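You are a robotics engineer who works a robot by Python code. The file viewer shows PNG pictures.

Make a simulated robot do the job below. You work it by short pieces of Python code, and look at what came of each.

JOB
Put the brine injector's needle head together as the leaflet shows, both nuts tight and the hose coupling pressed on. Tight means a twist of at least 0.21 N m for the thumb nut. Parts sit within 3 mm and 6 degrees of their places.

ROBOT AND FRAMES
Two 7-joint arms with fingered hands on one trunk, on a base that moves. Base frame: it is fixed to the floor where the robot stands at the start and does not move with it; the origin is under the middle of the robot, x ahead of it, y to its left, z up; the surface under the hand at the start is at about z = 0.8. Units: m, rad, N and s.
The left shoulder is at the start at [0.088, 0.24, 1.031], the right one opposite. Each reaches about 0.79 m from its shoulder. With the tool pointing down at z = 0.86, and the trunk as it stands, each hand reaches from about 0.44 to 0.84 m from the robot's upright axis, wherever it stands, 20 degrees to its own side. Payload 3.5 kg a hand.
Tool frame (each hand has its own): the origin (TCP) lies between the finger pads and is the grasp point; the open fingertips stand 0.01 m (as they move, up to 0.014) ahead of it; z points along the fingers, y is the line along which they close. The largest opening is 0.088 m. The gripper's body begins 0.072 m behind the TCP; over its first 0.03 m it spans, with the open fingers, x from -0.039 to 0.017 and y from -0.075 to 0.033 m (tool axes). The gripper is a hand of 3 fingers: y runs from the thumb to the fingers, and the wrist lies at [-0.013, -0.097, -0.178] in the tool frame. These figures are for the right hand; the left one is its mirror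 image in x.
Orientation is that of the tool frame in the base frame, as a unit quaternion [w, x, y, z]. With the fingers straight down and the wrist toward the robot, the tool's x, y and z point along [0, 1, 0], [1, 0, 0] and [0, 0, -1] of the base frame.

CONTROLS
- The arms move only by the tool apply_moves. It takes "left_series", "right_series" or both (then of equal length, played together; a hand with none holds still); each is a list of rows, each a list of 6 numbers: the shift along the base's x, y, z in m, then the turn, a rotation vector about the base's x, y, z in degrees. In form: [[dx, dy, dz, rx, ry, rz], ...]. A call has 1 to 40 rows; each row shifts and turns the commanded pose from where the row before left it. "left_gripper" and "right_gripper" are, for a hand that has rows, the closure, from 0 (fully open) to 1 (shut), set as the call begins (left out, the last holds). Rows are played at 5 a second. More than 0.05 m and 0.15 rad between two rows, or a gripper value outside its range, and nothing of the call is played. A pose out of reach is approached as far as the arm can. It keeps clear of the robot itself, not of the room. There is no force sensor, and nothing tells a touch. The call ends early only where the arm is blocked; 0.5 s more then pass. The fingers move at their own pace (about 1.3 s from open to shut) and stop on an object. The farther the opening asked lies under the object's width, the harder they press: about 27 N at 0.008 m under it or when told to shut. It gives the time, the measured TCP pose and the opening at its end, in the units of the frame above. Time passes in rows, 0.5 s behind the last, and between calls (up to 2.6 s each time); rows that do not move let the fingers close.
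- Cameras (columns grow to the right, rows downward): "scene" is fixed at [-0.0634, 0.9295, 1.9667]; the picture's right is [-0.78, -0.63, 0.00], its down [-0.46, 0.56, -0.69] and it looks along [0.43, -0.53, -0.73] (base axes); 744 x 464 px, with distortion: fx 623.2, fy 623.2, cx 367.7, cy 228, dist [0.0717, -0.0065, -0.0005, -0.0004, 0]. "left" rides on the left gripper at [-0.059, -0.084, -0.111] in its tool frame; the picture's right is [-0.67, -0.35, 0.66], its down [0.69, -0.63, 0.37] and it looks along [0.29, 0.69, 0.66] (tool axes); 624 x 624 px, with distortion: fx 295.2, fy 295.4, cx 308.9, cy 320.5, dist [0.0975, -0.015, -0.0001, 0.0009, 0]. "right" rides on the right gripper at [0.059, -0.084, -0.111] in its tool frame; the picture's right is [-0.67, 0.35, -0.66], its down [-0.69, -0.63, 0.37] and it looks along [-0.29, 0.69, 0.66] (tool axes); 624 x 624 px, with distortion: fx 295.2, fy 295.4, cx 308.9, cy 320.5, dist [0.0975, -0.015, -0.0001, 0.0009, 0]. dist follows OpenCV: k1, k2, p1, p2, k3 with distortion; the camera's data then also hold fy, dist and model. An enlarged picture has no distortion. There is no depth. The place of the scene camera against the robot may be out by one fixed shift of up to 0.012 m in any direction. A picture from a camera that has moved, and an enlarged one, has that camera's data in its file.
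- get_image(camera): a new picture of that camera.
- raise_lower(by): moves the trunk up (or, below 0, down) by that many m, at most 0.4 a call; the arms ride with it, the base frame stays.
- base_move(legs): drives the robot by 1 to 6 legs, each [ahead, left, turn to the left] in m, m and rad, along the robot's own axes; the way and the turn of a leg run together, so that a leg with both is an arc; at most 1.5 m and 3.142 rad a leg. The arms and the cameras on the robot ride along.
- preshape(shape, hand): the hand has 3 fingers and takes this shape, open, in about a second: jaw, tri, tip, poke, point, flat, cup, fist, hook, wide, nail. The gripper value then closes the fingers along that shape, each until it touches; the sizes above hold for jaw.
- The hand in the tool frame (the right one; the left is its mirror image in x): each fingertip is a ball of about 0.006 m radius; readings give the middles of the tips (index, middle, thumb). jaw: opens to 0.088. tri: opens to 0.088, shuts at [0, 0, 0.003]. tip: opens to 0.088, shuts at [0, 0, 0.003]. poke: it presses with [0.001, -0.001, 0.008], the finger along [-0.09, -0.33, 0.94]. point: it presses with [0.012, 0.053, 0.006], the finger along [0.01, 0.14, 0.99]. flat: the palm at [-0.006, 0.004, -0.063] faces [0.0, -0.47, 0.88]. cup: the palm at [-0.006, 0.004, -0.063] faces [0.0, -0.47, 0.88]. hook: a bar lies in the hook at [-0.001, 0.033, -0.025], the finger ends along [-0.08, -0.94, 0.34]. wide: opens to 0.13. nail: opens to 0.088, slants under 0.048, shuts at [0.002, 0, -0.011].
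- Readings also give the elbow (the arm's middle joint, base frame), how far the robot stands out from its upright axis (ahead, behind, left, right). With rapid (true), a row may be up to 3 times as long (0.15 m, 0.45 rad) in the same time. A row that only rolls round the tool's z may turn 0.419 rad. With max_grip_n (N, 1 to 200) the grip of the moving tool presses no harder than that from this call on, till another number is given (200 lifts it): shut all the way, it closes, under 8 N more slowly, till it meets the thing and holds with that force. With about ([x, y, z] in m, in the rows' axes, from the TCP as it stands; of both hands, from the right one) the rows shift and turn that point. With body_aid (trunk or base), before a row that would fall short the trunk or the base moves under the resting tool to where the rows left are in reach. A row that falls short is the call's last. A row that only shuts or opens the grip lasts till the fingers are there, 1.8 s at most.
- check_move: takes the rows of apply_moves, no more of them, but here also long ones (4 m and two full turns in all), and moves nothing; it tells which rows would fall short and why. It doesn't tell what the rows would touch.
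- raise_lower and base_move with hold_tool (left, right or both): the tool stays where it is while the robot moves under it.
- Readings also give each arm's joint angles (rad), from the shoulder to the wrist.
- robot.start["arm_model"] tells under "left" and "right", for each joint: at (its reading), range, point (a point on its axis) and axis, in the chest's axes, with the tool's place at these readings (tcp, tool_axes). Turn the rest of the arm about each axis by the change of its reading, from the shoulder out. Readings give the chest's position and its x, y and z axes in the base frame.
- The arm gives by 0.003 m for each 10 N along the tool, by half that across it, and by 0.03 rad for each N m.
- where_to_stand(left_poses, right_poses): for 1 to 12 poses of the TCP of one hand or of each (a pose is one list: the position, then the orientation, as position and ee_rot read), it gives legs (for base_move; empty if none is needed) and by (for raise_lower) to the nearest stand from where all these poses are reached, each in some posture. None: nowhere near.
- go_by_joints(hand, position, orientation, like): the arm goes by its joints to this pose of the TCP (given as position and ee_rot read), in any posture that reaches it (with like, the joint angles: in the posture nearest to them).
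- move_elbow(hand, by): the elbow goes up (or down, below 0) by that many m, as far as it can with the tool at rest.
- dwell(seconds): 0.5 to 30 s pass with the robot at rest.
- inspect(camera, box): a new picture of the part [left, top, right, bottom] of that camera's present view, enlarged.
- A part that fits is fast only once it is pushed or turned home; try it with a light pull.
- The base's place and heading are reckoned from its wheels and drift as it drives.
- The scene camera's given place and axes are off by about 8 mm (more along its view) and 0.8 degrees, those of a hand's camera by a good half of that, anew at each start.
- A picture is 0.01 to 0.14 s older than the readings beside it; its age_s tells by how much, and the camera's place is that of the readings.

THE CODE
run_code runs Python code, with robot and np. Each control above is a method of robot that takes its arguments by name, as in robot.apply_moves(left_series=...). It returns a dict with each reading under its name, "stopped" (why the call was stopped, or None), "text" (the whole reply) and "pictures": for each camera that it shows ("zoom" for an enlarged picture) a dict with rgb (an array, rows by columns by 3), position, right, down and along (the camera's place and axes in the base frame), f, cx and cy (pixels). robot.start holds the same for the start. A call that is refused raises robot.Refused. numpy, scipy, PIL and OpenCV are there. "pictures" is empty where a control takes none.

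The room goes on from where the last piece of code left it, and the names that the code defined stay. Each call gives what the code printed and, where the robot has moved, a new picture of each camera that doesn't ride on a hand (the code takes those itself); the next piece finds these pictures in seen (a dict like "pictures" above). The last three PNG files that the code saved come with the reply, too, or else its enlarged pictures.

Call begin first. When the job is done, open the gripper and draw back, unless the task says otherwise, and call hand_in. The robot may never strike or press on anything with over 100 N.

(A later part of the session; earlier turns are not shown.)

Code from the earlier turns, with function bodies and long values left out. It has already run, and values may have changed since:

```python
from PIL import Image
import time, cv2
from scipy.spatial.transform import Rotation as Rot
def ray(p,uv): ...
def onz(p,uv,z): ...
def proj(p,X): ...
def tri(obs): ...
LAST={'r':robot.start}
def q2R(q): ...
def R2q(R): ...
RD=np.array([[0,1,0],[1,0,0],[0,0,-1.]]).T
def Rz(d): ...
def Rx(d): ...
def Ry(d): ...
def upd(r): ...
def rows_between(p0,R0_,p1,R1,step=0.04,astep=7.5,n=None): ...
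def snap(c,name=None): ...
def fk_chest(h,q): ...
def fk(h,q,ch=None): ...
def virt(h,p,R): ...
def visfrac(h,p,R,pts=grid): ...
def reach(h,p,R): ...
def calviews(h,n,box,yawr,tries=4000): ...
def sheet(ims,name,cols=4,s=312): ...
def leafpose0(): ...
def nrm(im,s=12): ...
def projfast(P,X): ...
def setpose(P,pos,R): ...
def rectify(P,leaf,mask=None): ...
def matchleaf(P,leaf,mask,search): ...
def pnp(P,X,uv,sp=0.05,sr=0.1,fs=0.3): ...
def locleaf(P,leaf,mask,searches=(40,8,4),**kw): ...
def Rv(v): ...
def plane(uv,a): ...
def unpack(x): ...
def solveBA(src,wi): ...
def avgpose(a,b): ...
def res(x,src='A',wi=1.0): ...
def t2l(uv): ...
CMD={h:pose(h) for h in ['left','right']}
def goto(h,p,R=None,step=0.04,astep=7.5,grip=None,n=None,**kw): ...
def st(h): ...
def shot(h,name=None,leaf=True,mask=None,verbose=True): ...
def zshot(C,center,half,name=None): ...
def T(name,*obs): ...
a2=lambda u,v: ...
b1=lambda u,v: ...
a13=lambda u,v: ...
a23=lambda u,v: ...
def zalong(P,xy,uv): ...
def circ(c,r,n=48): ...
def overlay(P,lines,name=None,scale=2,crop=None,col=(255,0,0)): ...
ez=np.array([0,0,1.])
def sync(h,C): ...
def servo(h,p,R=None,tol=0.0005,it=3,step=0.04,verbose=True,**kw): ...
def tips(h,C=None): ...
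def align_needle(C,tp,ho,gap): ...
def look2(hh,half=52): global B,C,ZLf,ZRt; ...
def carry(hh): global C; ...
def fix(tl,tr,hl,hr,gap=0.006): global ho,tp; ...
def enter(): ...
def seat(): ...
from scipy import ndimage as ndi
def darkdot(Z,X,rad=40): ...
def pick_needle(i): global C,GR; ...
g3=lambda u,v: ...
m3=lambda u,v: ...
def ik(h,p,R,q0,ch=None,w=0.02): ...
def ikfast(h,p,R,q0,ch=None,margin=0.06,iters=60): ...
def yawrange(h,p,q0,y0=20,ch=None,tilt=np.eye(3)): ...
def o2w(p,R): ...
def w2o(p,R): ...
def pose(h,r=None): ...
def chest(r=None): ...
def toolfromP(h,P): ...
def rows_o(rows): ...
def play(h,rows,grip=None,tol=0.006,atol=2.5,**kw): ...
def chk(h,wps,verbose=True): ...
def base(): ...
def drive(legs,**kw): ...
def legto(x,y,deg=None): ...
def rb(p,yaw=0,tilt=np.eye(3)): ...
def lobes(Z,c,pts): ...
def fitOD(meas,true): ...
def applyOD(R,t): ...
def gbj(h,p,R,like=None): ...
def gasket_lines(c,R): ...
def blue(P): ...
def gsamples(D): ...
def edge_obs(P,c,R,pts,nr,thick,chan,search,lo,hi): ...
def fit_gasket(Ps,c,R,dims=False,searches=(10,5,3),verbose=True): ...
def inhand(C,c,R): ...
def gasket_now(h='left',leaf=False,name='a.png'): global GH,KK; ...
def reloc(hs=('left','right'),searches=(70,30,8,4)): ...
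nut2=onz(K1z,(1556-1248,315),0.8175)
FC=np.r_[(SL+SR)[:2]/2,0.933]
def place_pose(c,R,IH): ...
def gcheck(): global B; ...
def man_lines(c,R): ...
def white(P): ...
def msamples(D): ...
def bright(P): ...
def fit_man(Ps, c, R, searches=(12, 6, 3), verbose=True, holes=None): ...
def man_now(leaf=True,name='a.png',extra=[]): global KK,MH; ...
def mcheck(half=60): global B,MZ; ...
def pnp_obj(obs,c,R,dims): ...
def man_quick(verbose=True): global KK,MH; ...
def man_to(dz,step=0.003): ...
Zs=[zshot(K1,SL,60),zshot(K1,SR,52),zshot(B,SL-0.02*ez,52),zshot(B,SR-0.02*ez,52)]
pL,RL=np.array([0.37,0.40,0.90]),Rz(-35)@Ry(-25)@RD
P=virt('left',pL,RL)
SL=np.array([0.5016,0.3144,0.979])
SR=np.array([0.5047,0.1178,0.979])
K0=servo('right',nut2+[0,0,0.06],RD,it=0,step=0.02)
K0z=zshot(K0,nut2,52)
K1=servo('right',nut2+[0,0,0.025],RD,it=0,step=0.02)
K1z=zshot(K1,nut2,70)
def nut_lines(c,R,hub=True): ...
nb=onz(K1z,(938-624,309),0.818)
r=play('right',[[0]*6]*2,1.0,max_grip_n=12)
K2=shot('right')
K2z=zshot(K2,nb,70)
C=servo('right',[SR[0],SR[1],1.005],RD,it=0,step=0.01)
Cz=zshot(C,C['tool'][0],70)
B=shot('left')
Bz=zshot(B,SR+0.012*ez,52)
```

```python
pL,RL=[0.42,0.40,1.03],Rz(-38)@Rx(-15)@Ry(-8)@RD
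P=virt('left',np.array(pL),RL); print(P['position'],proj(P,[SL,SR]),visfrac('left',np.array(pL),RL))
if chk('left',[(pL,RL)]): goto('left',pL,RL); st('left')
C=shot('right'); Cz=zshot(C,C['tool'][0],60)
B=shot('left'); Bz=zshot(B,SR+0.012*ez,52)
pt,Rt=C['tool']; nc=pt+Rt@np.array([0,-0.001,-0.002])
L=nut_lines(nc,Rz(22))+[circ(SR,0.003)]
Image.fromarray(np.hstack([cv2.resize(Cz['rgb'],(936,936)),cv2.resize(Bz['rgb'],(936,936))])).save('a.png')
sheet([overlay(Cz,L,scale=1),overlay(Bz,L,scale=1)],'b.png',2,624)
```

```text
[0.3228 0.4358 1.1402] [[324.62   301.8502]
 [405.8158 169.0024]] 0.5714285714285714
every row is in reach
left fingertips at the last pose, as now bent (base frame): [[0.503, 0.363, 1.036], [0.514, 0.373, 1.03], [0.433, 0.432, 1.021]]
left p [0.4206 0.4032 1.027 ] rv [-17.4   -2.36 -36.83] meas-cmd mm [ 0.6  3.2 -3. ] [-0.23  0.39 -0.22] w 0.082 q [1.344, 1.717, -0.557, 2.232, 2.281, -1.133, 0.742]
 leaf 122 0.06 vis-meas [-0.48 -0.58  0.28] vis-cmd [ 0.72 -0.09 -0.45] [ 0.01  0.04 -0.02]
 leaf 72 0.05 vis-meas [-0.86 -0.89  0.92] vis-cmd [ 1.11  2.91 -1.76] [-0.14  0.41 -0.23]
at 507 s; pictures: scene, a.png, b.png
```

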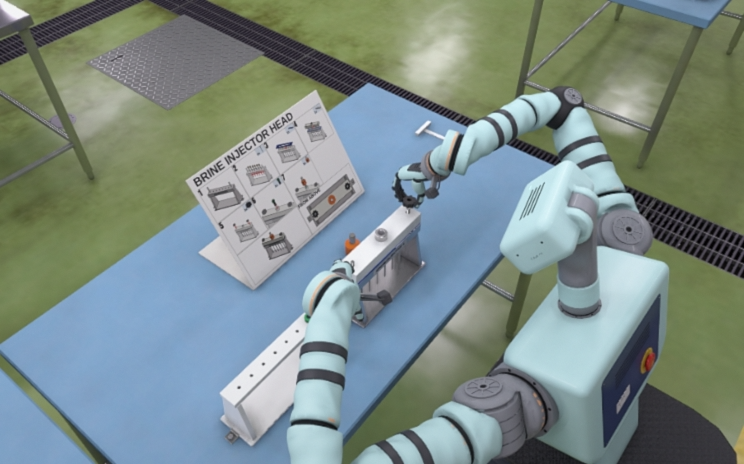

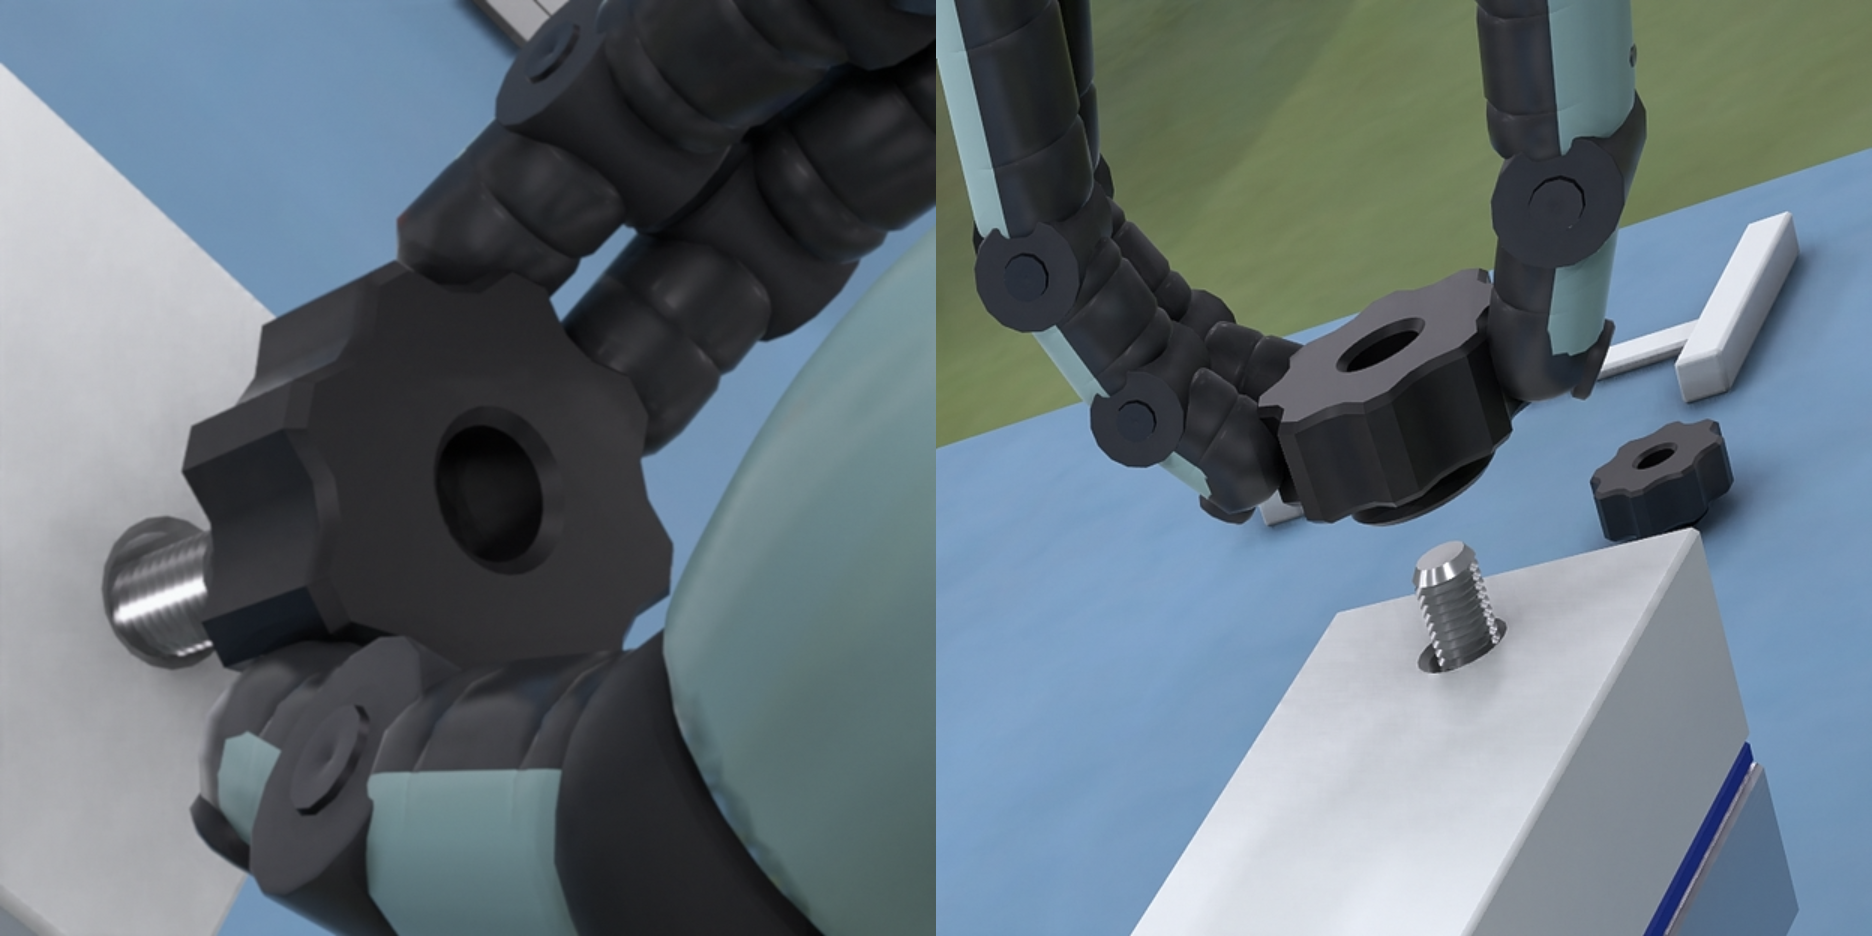

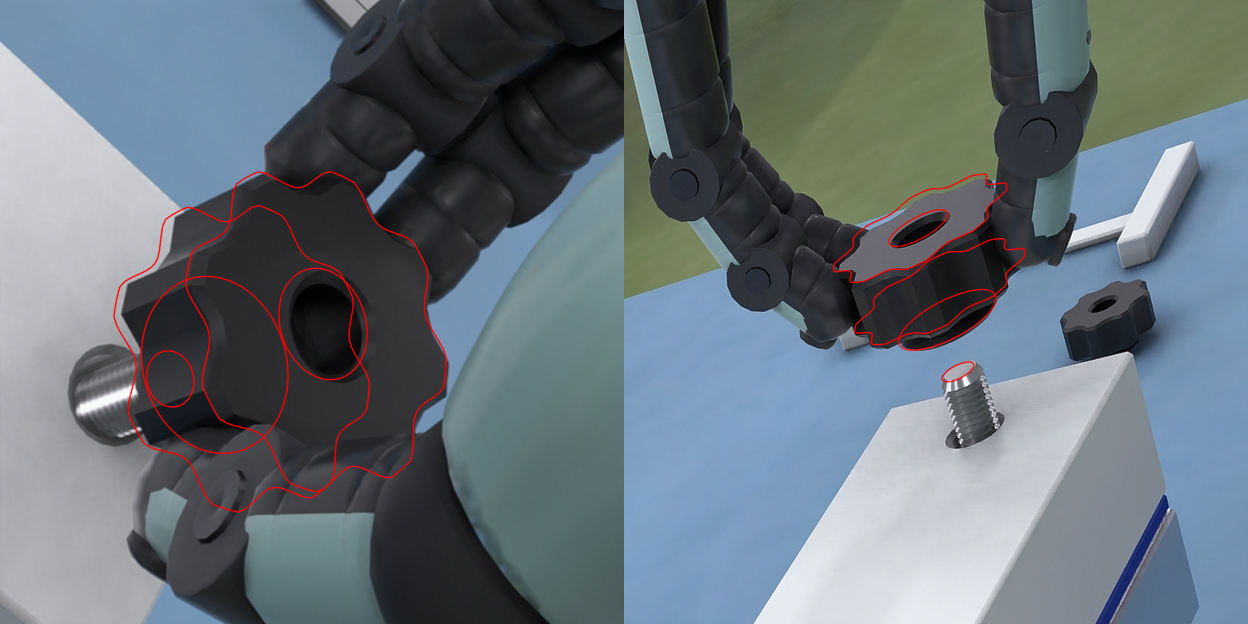

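```python
nc=T('nut top',(Cz,(332.5,326.5)),(Bz,(296,229)))
print('stud by left',onz(Bz,((1441-936)/1.5,555/1.5),0.979))
NH=Rt.T@(nc-pt); print(NH*1000)
def nut_pose(S,z,yaw):
    R=Rz(yaw)@RD; return np.array([S[0],S[1],z])-R@NH,R
def arc(h,S,z0,z1,y0,y1,da=7.5):
    n=max(1,int(np.ceil(abs(y1-y0)/da))); rows=[]; p0,R0_=CMD[h]
    for i in range(1,n+1):
        p,R=nut_pose(S,z0+(z1-z0)*i/n,y0+(y1-y0)*i/n); rows+=rows_between(p0,R0_,p,R,n=1); p0,R0_=p,R
    return rows
sync('right',C)
goto('right',*nut_pose(SR,1.005,0))
rows=arc('right',SR,1.005,1.005,0,110,10)+[[0,0,-0.02,0,0,0]]+[[0,0,0,0,0,-10]]*16
print(robot.check_move(right_series=rows_o(rows))['text'])
play('right',arc('right',SR,1.005,1.005,0,100)); st('right')
C=servo('right',*nut_pose(SR,1.000,100),it=2,tol=0.0006)
def nutlook(S,name='a.png',ph=22,nc=None):
    global C,B,Cz,Bz
    C=shot('right'); B=shot('left',verbose=False); pt,Rt=C['tool']
    if nc is None: nc=pt+Rt@NH
    Cz=zshot(C,nc-0.005*ez,60); Bz=zshot(B,S+0.002*ez,52)
    L=[circ(nc,0.0053),circ(nc-0.018*ez,0.009),circ(S,0.003)]
    ims=[overlay(Cz,L,scale=1),overlay(Bz,L[:2],scale=1)]
    if name: sheet(ims,name,2,624)
    print('nut-stud',((nc-S)*1000).round(2)); return ims
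_=nutlook(SR); Image.fromarray(C['rgb']).save('b.png')
```

```text
nut top [0.5041 0.117  1.0062] [0.26 0.26]
stud by left [0.5041 0.1176 0.979 ]
[-1.4579 -0.2812 -1.142 ]
every row is in reach
right fingertips at the last pose, as now bent (base frame): [[0.549, 0.101, 0.981], [0.538, 0.092, 0.981], [0.522, 0.126, 0.982]]
right p [0.5042 0.1176 1.0031] rv [  0.18   0.19 100.3 ] meas-cmd mm [ 1.  -0.2 -0.8] [-0.03  0.23  0.3 ] w 0.025 q [1.705, 1.023, -0.859, 1.562, 2.653, -1.794, -0.175]
  servo True [ 0.11 -0.84 -0.41] [ 0.1   0.31 -0.07]
  servo True [-0.17 -0.5  -0.18] [ 0.12  0.25 -0.02]
 leaf 41 0.09 vis-meas [-0.38 -0.06 -0.81] vis-cmd [ 0.02 -0.02  0.01] [0. 0. 0.]
nut-stud [-0.14 -0.52 20.83]
at 512 s; pictures: scene, a.png, b.png
```

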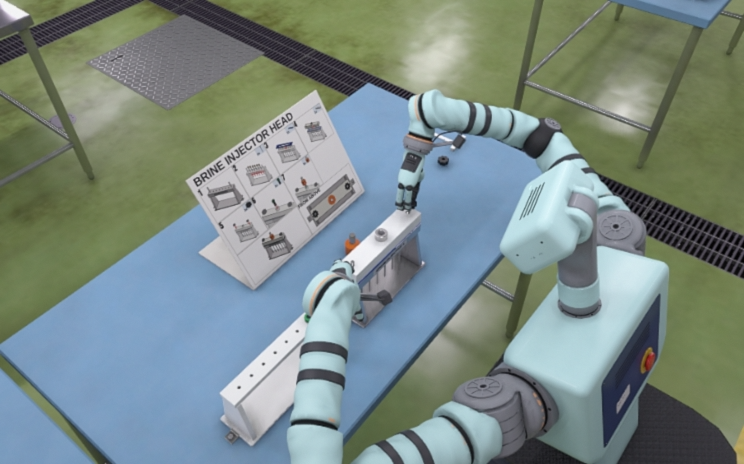

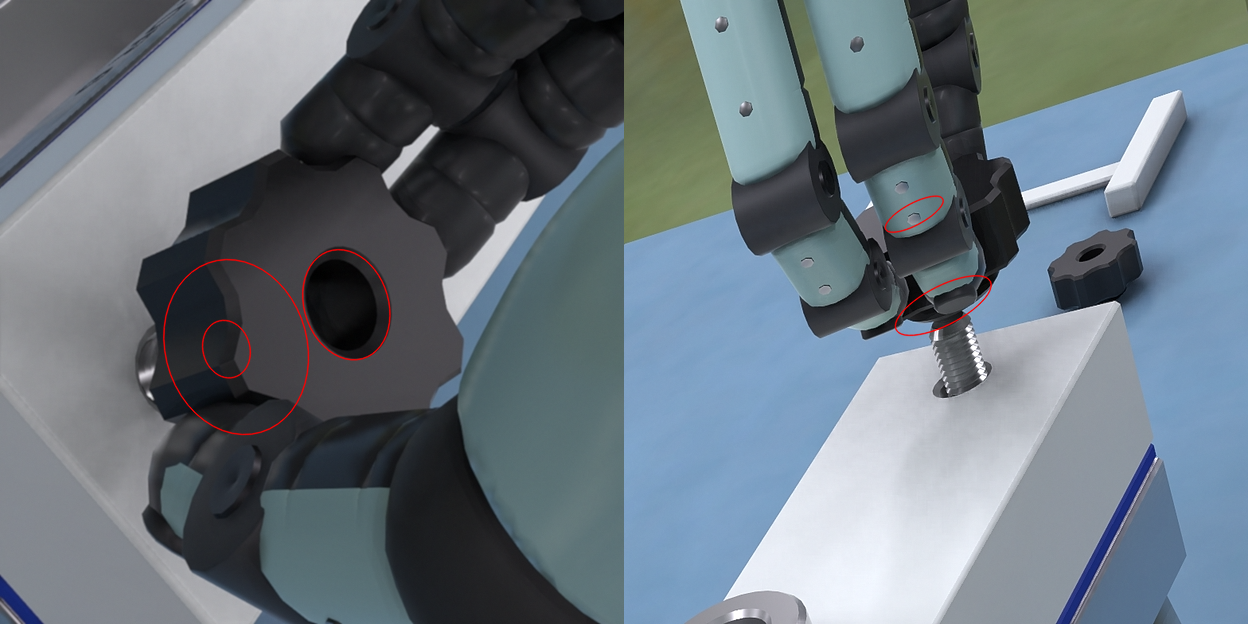

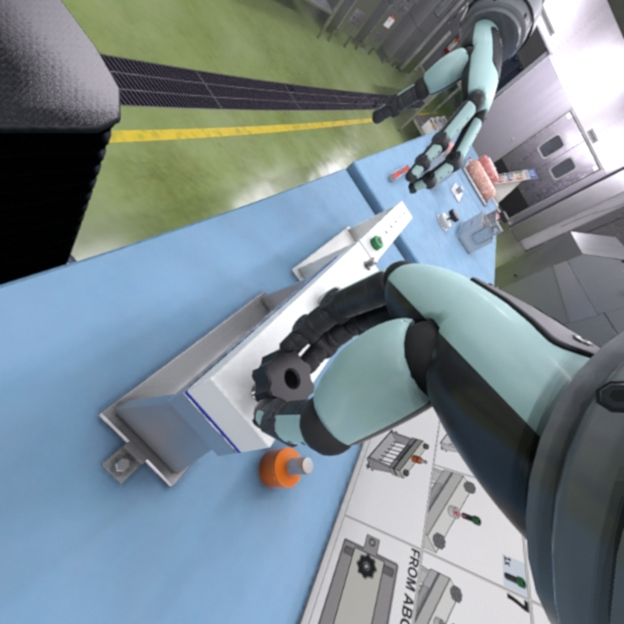

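```python
def nutpix(C):
    Z=zshot(C,(288,380),60); g=cv2.GaussianBlur(Z['rgb'].astype(np.float32).mean(2),(0,0),2)
    u0=np.array([330,305]); sub=g[220:400,260:420]; top=np.percentile(sub,70); m=sub<0.55*top
    lab,k=ndi.label(m); i=np.argmax(np.bincount(lab.ravel())[1:])+1; ys,xs=np.nonzero(lab==i)
    return Z,np.array([xs.mean()+260,ys.mean()+220]),len(xs)
def nutstate(tag=''):
    global C
    C=shot('right',verbose=False); Z,u,a=nutpix(C); pt,Rt=C['tool']
    print(tag,'z',round(pt[2],4),'vis-cmd',((pt-CMD['right'][0])*1000).round(2),Rot.from_matrix(Rt@CMD['right'][1].T).as_rotvec(degrees=True).round(2),'loc',C['loc'],'hole px',u.round(1),a,'w',LAST['r']['right_width'])
    return Z
sync('right',C); nutstate('1.000')
for z in [0.998,0.996,0.994,0.992]:
    goto('right',*nut_pose(SR,z,100),step=0.001); nutstate(str(z))
_=nutlook(SR)
```

```text
1.000 z 0.9987 vis-cmd [-0.03  0.01 -0.01] [-0. -0. -0.] loc True hole px [329.5 309.9] 6599 w 0.025
0.998 z 0.9972 vis-cmd [-0.44  0.57  0.39] [-0.02 -0.33 -0.06] loc True hole px [329.4 310.1] 6558 w 0.025
0.996 z 0.9953 vis-cmd [0.03 0.71 0.4 ] [-0.01 -0.38 -0.05] loc True hole px [329.3 310.1] 6560 w 0.025
0.994 z 0.9927 vis-cmd [ 0.31  1.11 -0.15] [-0.02 -0.39 -0.04] loc True hole px [329.6 309.9] 6680 w 0.025
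0.992 z 0.9907 vis-cmd [ 0.44  0.95 -0.13] [-0.01 -0.45 -0.03] loc True hole px [328.7 309.1] 6598 w 0.0246
 leaf 38 0.08 vis-meas [-0.07 -0.52 -0.85] vis-cmd [ 0.45  0.95 -0.14] [-0.01 -0.45 -0.03]
nut-stud [ 0.44  0.95 12.87]
at 514 s; pictures: scene, a.png
```

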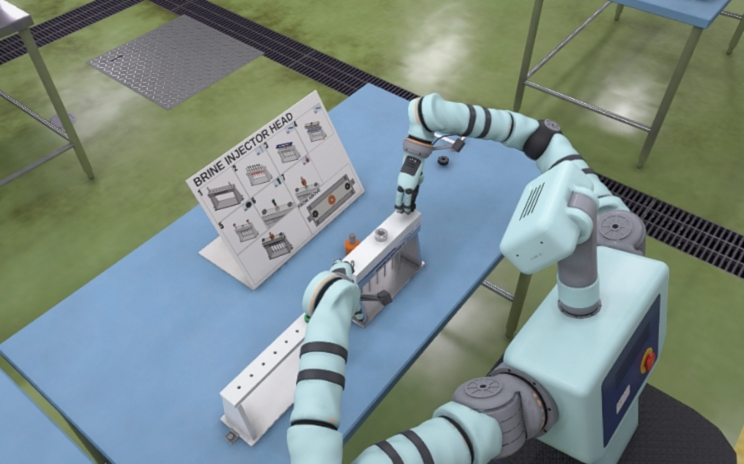

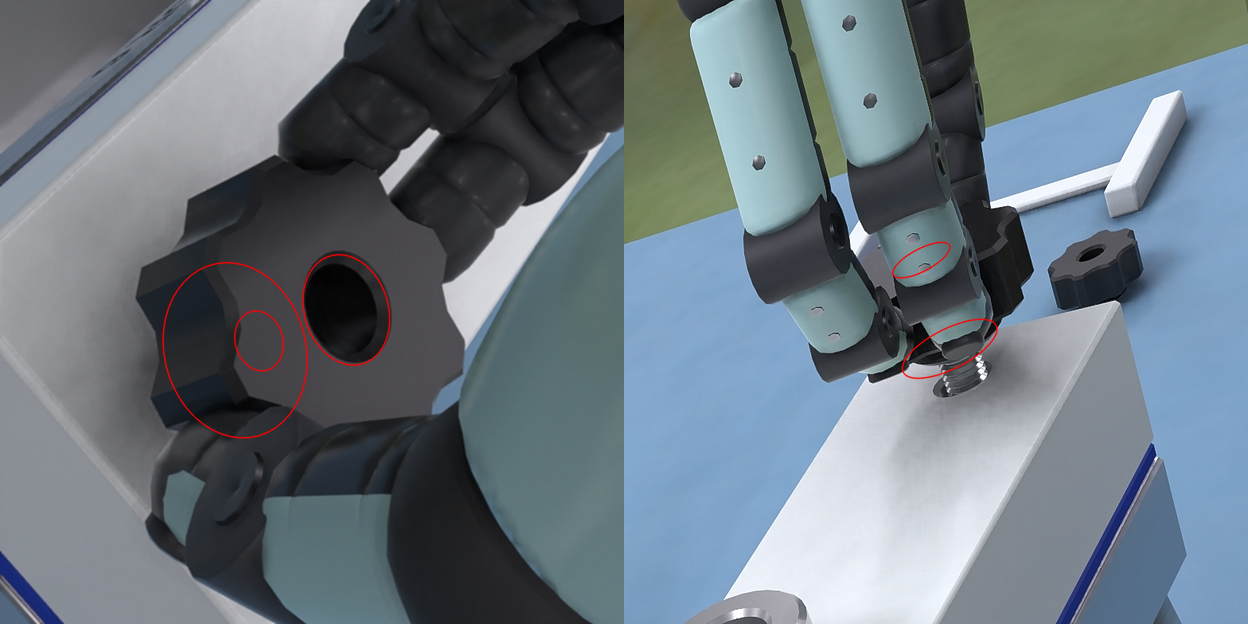

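```python
for z in [0.9905,0.989,0.9875,0.986]:
    goto('right',*nut_pose(SR,z,100),step=0.001); Z=nutstate(str(z))
    _,u,_=nutpix(C)
    if C['tool'][0][2]-CMD['right'][0][2]>0.0012 or np.linalg.norm(u-[329.5,310])>7: break
_=nutlook(SR)
```

```text
0.9905 z 0.9887 vis-cmd [ 0.49  1.28 -0.69] [ 0.02 -0.35 -0.02] loc True hole px [329.8 311.3] 6561 w 0.0246
0.989 z 0.9882 vis-cmd [0.25 1.22 0.38] [ 0.02 -0.38  0.03] loc True hole px [333.5 312.1] 6518 w 0.0253
0.9875 z 0.9877 vis-cmd [0.28 1.08 1.38] [ 0.07 -0.39  0.05] loc True hole px [336.5 312.2] 6491 w 0.0254
 leaf 38 0.07 vis-meas [-0.13 -0.39 -1.13] vis-cmd [0.28 1.08 1.35] [ 0.07 -0.4   0.05]
nut-stud [0.27 1.08 9.86]
at 516 s; pictures: scene, a.png
```

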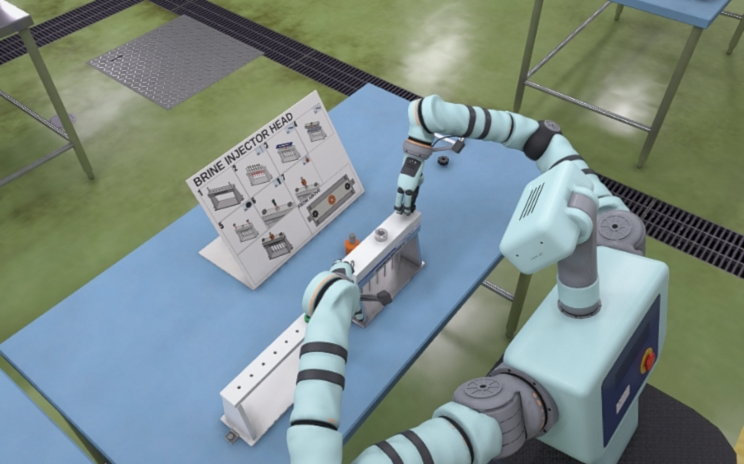

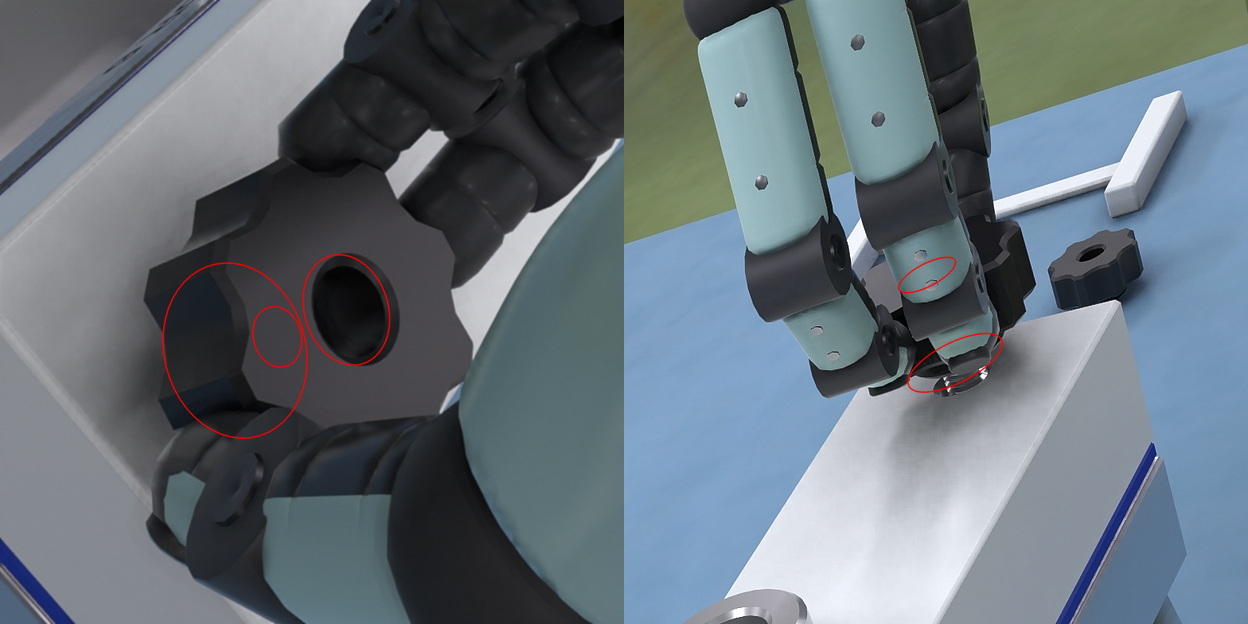

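```python
play('right',arc('right',SR,0.988,0.9877,100,55,7.5)); nutstate('55')
play('right',arc('right',SR,0.9877,0.9875,55,10,7.5)); nutstate('10')
i1=nutlook(SR,None)
play('right',arc('right',SR,0.9875,0.9873,10,-35,7.5)); nutstate('-35'); st('right')
i2=nutlook(SR,None)
sheet(i1+i2,'a.png',2,624)
```

```text
55 z 0.9883 vis-cmd [0.03 0.99 1.77] [-0.07  0.04 -0.14] loc True hole px [330.9 302.8] 4115 w 0.0259
10 z 0.9881 vis-cmd [ 0.18 -0.16  1.77] [-0.25 -0.05 -0.07] loc True hole px [327.3 306.5] 4406 w 0.0253
 leaf 123 0.06 vis-meas [-0.35 -0.24  0.2 ] vis-cmd [ 0.18 -0.16  1.78] [-0.25 -0.05 -0.07]
nut-stud [ 0.18 -0.16 10.28]
-35 z 0.9888 vis-cmd [-0.21  0.6   2.67] [ 0.    0.48 -0.02] loc True hole px [331.2 308.8] 5999 w 0.0243
right p [0.5065 0.1189 0.9884] rv [ -0.1    0.41 -34.86] meas-cmd mm [0.7 0.  2.2] [0.03 0.41 0.14] w 0.0243 q [2.344, 0.946, -1.637, 1.92, 2.171, -2.019, 2.679]
 leaf 47 0.07 vis-meas [-0.04  0.53  0.82] vis-cmd [-0.2   0.61  2.69] [ 0.    0.48 -0.02]
nut-stud [-0.19  0.61 10.99]
at 521 s; pictures: scene, a.png
```

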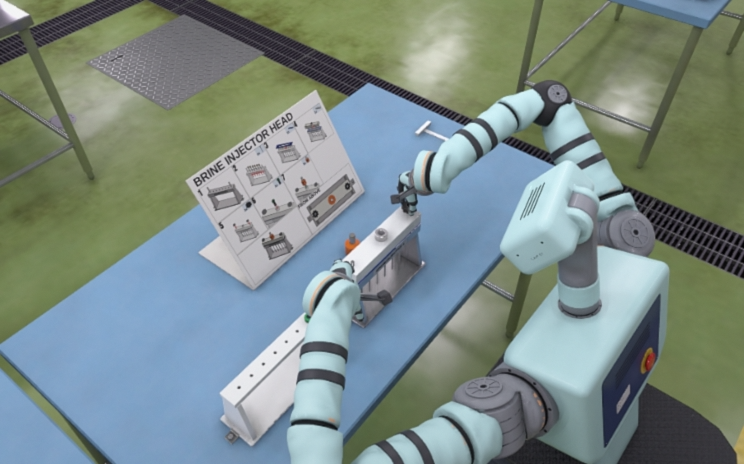

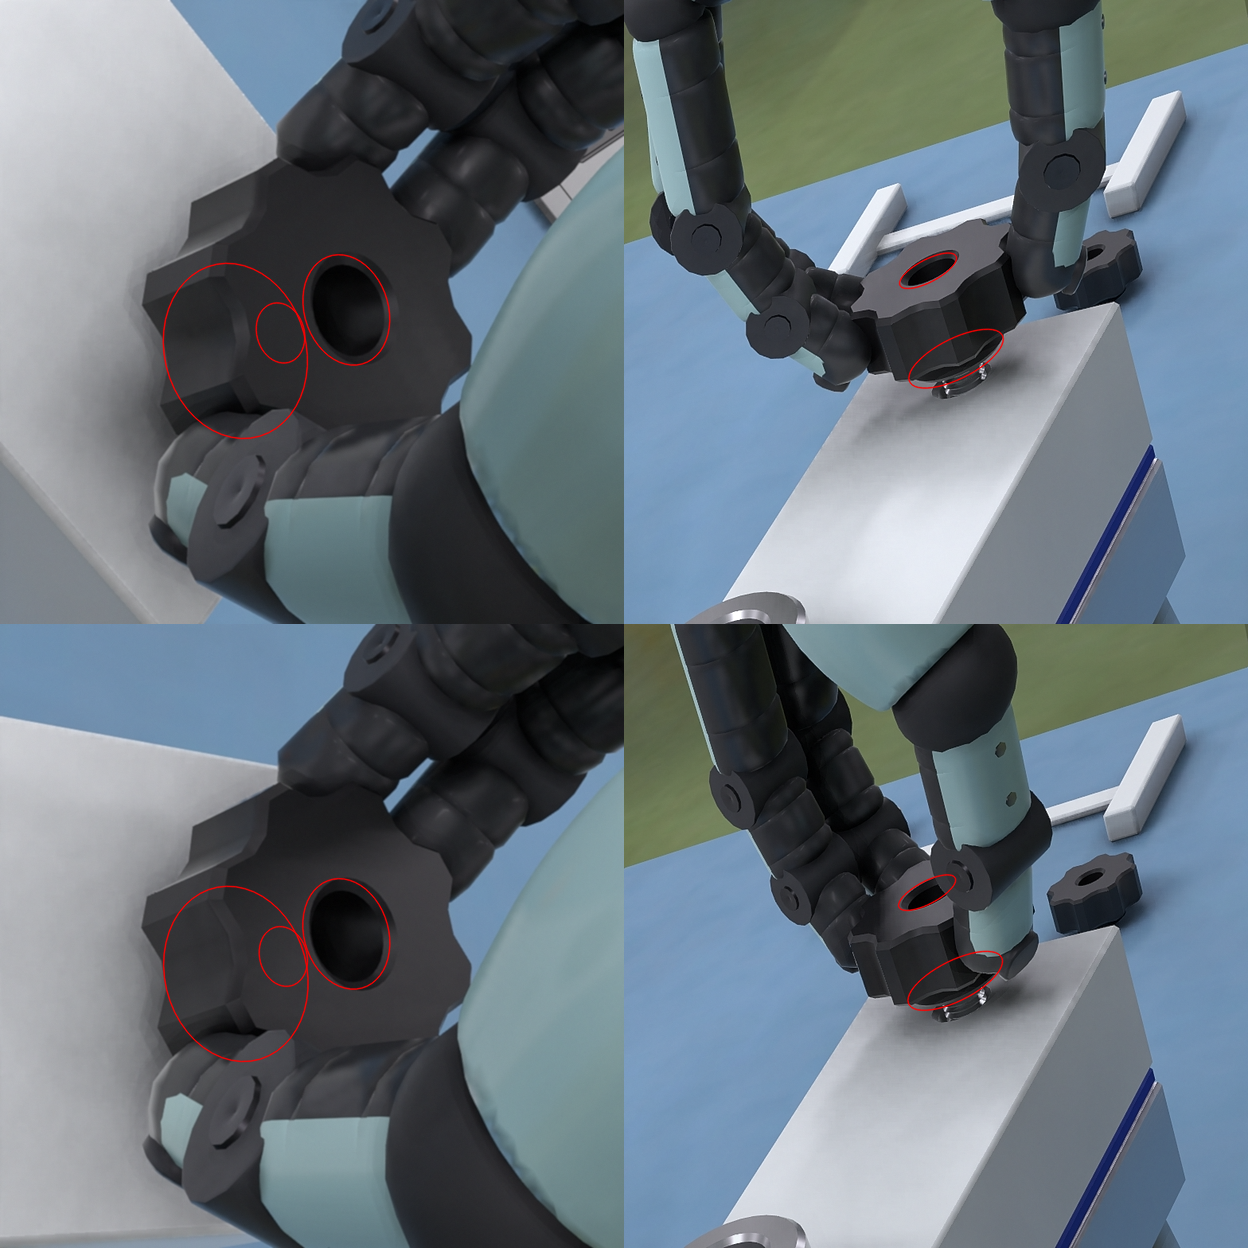

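```python
def nut_z(S,zguess,B=None):
    B=B or shot('left',verbose=False); X=np.array([S[0],S[1],zguess]); Z=zshot(B,S+0.002*ez,52)
    u0=proj(Z,X); g=cv2.GaussianBlur(Z['rgb'].astype(np.float32).mean(2),(0,0),1.0)
    rr=np.linalg.norm(proj(Z,circ(X,0.0075))-u0,axis=1).max()
    msk=np.zeros(g.shape,np.uint8); cv2.fillPoly(msk,[np.round(proj(Z,circ(X,0.0095))).astype(np.int32)],1)
    top=np.percentile(g[msk>0],65); m=(g<0.55*top)&(msk>0)
    lab,k=ndi.label(m); i=np.argmax(np.bincount(lab.ravel())[1:])+1; ys,xs=np.nonzero(lab==i); u=np.array([xs.mean(),ys.mean()])
    P_=zalong(Z,S,u); return P_[2],Z,u,len(xs)
def release_back(S,z,y0,y1,look=10,g=0.45):
    play('right',[[0]*6]*2,g)
    play('right',arc('right',S,z,z,y0,look,8))
    zz,Z,u,a=nut_z(S,z); print('   nut z',round(zz,5),u.round(1),a)
    C=shot('right',verbose=False); sync('right',C)
    play('right',arc('right',S,z,z,look,y1,8)); return zz,Z
def stroke(S,z,y0,y1,press=0.0015,dz=0.0005,F=12):
    servo('right',*nut_pose(S,z,y0),it=1,tol=0.0008,verbose=False)
    r=play('right',[[0]*6]*2,1.0,max_grip_n=F)
    goto('right',*nut_pose(S,z-press,y0),n=2); Z0=nutstate('  grip')
    play('right',arc('right',S,z-press,z-press-dz,y0,y1,7.5),atol=4); Z1=nutstate('  end')
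    return Z0,Z1
ims=[]
zz,Z=release_back(SR,0.9895,-35,100); ims.append(Z['rgb']); zref=zz
for k in range(2):
    Z0,Z1=stroke(SR,0.9895,100,-35)
    zz,Z=release_back(SR,0.9895,-35,100); ims.append(Z['rgb'])
sheet(ims+[Z0['rgb'],Z1['rgb']],'a.png',3,624)
```

```text
nut z 0.98945 [305.6 269.3] 1025
  grip z 0.9878 vis-cmd [-0.12  0.26  0.89] [ 0.12  0.08 -0.15] loc True hole px [341.4 306.6] 6371 w 0.0262
  end z 0.9881 vis-cmd [0.   1.63 1.77] [ 0.26 -0.32 -0.31] loc True hole px [342.8 310.6] 5967 w 0.0257
   nut z 0.98904 [306.6 271.3] 1031
  grip z 0.988 vis-cmd [-0.41  0.29  1.13] [ 0.03 -0.21 -0.2 ] loc True hole px [337.4 309.8] 6374 w 0.0259
  end z 0.9883 vis-cmd [0.14 0.95 1.95] [-0.05  0.13 -0.36] loc True hole px [332.6 313.4] 5958 w 0.0258
   nut z 0.98858 [307.4 273.4] 1042
at 553 s; pictures: scene, a.png
```

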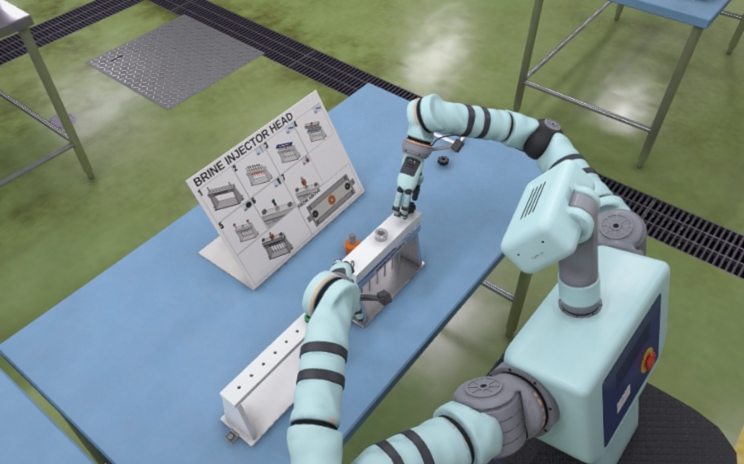

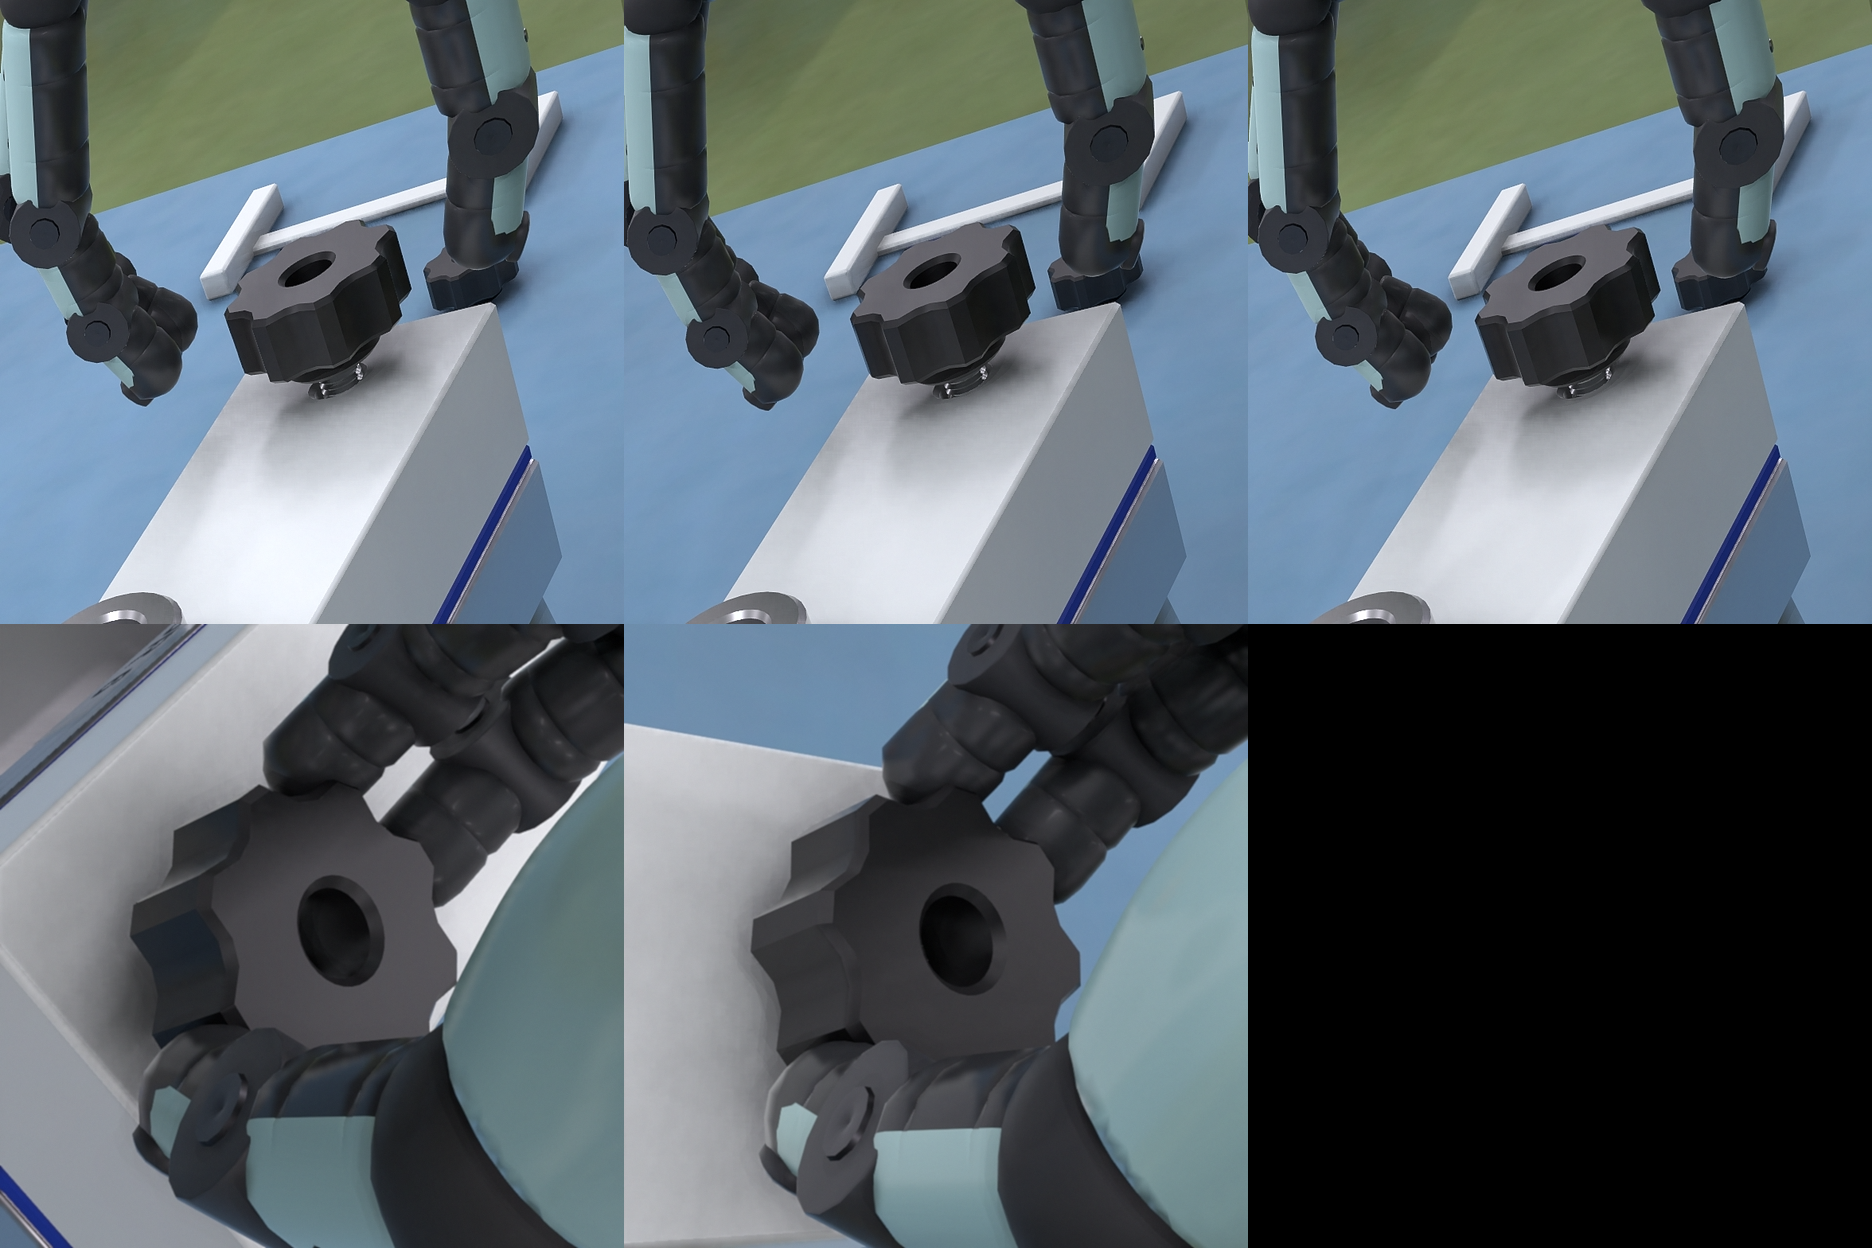

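```python
ims=[]
for k in range(8):
    zp=zz
    Z0,Z1=stroke(SR,zz,100,-35,press=0.0003)
    zz,Z=release_back(SR,zp-0.0004,-35,100); ims.append(Z['rgb'][150:470,150:470])
    if zp-zz<0.00025: print('slow'); break
sheet(ims,'a.png',4,400)
```

```text
grip z 0.9869 vis-cmd [-0.05  0.46 -0.24] [-0.07  0.04  0.06] loc True hole px [338.1 305.8] 6430 w 0.0248
  end z 0.9881 vis-cmd [0.39 1.78 1.49] [0.07 0.2  0.05] loc True hole px [337.2 317. ] 5988 w 0.024
   nut z 0.98817 [306.9 270.5] 1034
  grip z 0.9871 vis-cmd [ 0.24 -0.06  0.4 ] [ 0.01 -0.08 -0.26] loc True hole px [336.4 303.8] 6383 w 0.0247
  end z 0.988 vis-cmd [-0.5   1.56  1.78] [ 0.03  0.05 -0.16] loc True hole px [332.5 308.7] 5839 w 0.0236
   nut z 0.98764 [308.4 278.4] 1041
  grip z 0.9861 vis-cmd [-0.57  0.31 -0.06] [-0.22 -0.38 -0.07] loc True hole px [341.9 309.4] 6437 w 0.0228
  end z 0.9871 vis-cmd [1.   1.43 1.42] [-0.21  0.29  0.03] loc True hole px [335.9 322.7] 6032 w 0.0232
   nut z 0.98718 [310.6 276.4] 1044
  grip z 0.9854 vis-cmd [ 0.45  0.16 -0.34] [-0.05  0.21  0.37] loc True hole px [337.6 301.2] 6425 w 0.0253
  end z 0.9868 vis-cmd [-0.91  0.81  1.59] [ 0.16 -0.07  0.19] loc True hole px [327.8 302.9] 6008 w 0.0242
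   nut z 0.98671 [306.1 278.7] 1043
  grip z 0.985 vis-cmd [-0.15  0.69 -0.28] [-0.15 -0.04 -0.16] loc True hole px [338.5 308.1] 6483 w 0.0243
  end z 0.9862 vis-cmd [0.03 1.02 1.39] [-0.45  0.24 -0.27] loc True hole px [331.7 310.9] 5784 w 0.0233
   nut z 0.98625 [311.9 282. ] 1034
  grip z 0.9847 vis-cmd [ 0.29  0.3  -0.06] [ 0.11 -0.13 -0.2 ] loc True hole px [336.  304.3] 6416 w 0.0263
  end z 0.9855 vis-cmd [0.2  1.57 1.2 ] [ 0.01  0.45 -0.03] loc True hole px [338.7 312.6] 5623 w 0.0245
   nut z 0.98584 [313.2 282.9] 1031
  grip z 0.984 vis-cmd [ 0.25  0.48 -0.41] [-0.26 -0.04  0.37] loc True hole px [338.7 305. ] 6431 w 0.023
  end z 0.9851 vis-cmd [0.24 0.93 1.16] [ 0.16  0.15 -0.17] loc True hole px [335.  311.6] 5404 w 0.023
   nut z 0.98538 [313.3 286.3] 1052
  grip z 0.9834 vis-cmd [-0.09  0.07 -0.49] [-0.1  -0.13  0.25] loc True hole px [345.2 302. ] 6226 w 0.0238
  end z 0.9851 vis-cmd [-0.14  1.72  1.65] [ 0.14 -0.02  0.36] loc True hole px [340.3 309.3] 4930 w 0.0203
   nut z 0.98501 [314.1 288. ] 1044
at 660 s; pictures: scene, a.png
```

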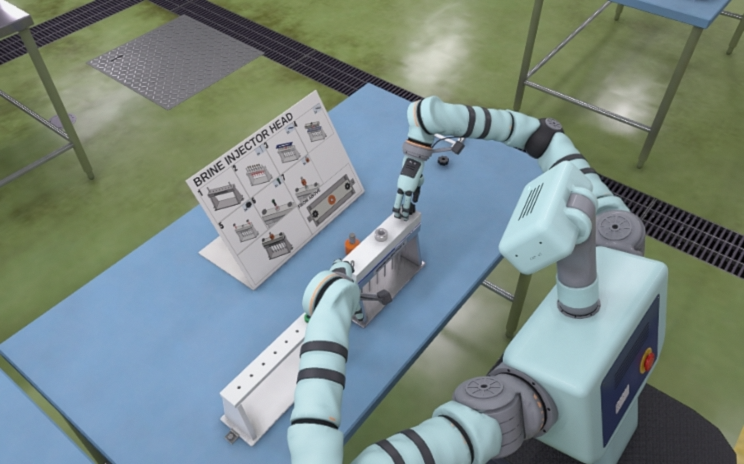

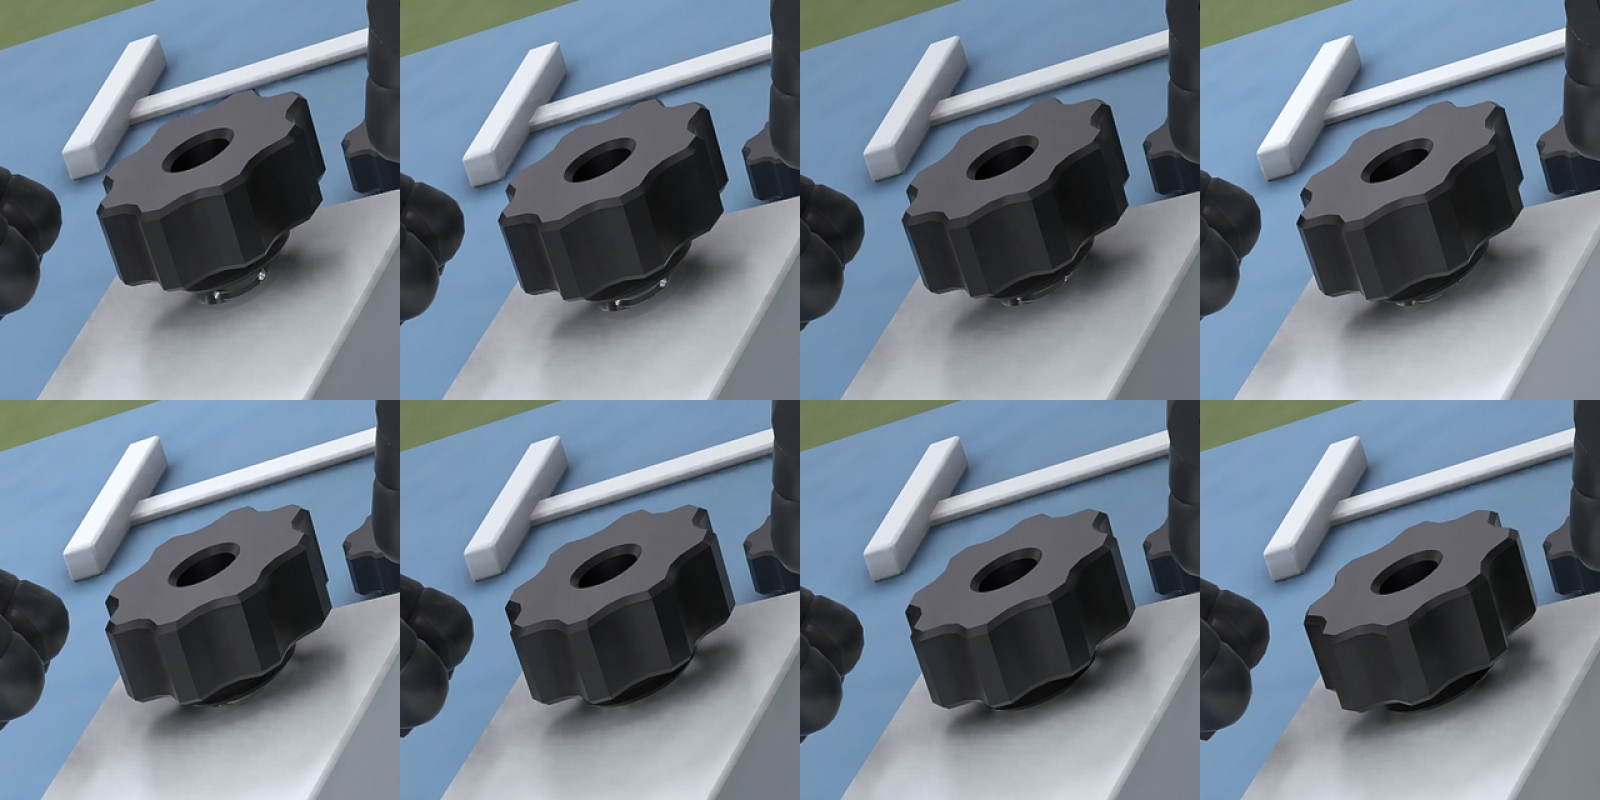

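```python
Image.fromarray(np.hstack([Z0['rgb'],Z1['rgb']])).save('c.png')
goto('right',CMD['right'][0]+[0,0,0.06],step=0.02)
goto('right',[0.54,0.0,1.05],RD)
pL,RL=[0.43,0.60,1.04],Rz(-35)@Rx(-12)@Ry(-8)@RD
if chk('left',[(pL,RL)]): goto('left',pL,RL); st('left')
n1=np.array([0.6395,-0.2351,0.818])
ok=chk('right',[(n1+[0,0,0.1],RD),(n1+[0,0,-0.003],RD)])
assert ok
goto('right',n1+[0,0,0.10],RD,grip=0.4)
K0=servo('right',n1+[0,0,0.06],RD,it=0,step=0.02); K0z=zshot(K0,n1,52)
K1=servo('right',n1+[0,0,0.025],RD,it=0,step=0.02); K1z=zshot(K1,n1,70)
sheet([overlay(K0z,nut_lines(n1,Rz(0)),scale=1),overlay(K1z,nut_lines(n1,Rz(0)),scale=1)],'a.png',2,624)
```

```text
every row is in reach
left fingertips at the last pose, as now bent (base frame): [[0.529, 0.563, 1.045], [0.54, 0.574, 1.04], [0.456, 0.629, 1.031]]
left p [0.4315 0.6026 1.0394] rv [-14.3   -3.9  -33.92] meas-cmd mm [ 1.5  2.6 -0.6] [-0.21  0.24  0.02] w 0.082 q [1.422, 2.133, -0.991, 1.848, 2.876, -1.216, -0.147]
every row is in reach
right fingertips at the last pose, as now bent (base frame): [[0.673, -0.244, 0.81], [0.673, -0.259, 0.811], [0.613, -0.247, 0.812]]
  servo False [-0.21  0.97 -1.77] [ 0.38  0.   -0.2 ]
  servo False [-0.23 -0.02  1.55] [-0.33  0.16  0.33]
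at 672 s; pictures: scene, c.png, a.png
```

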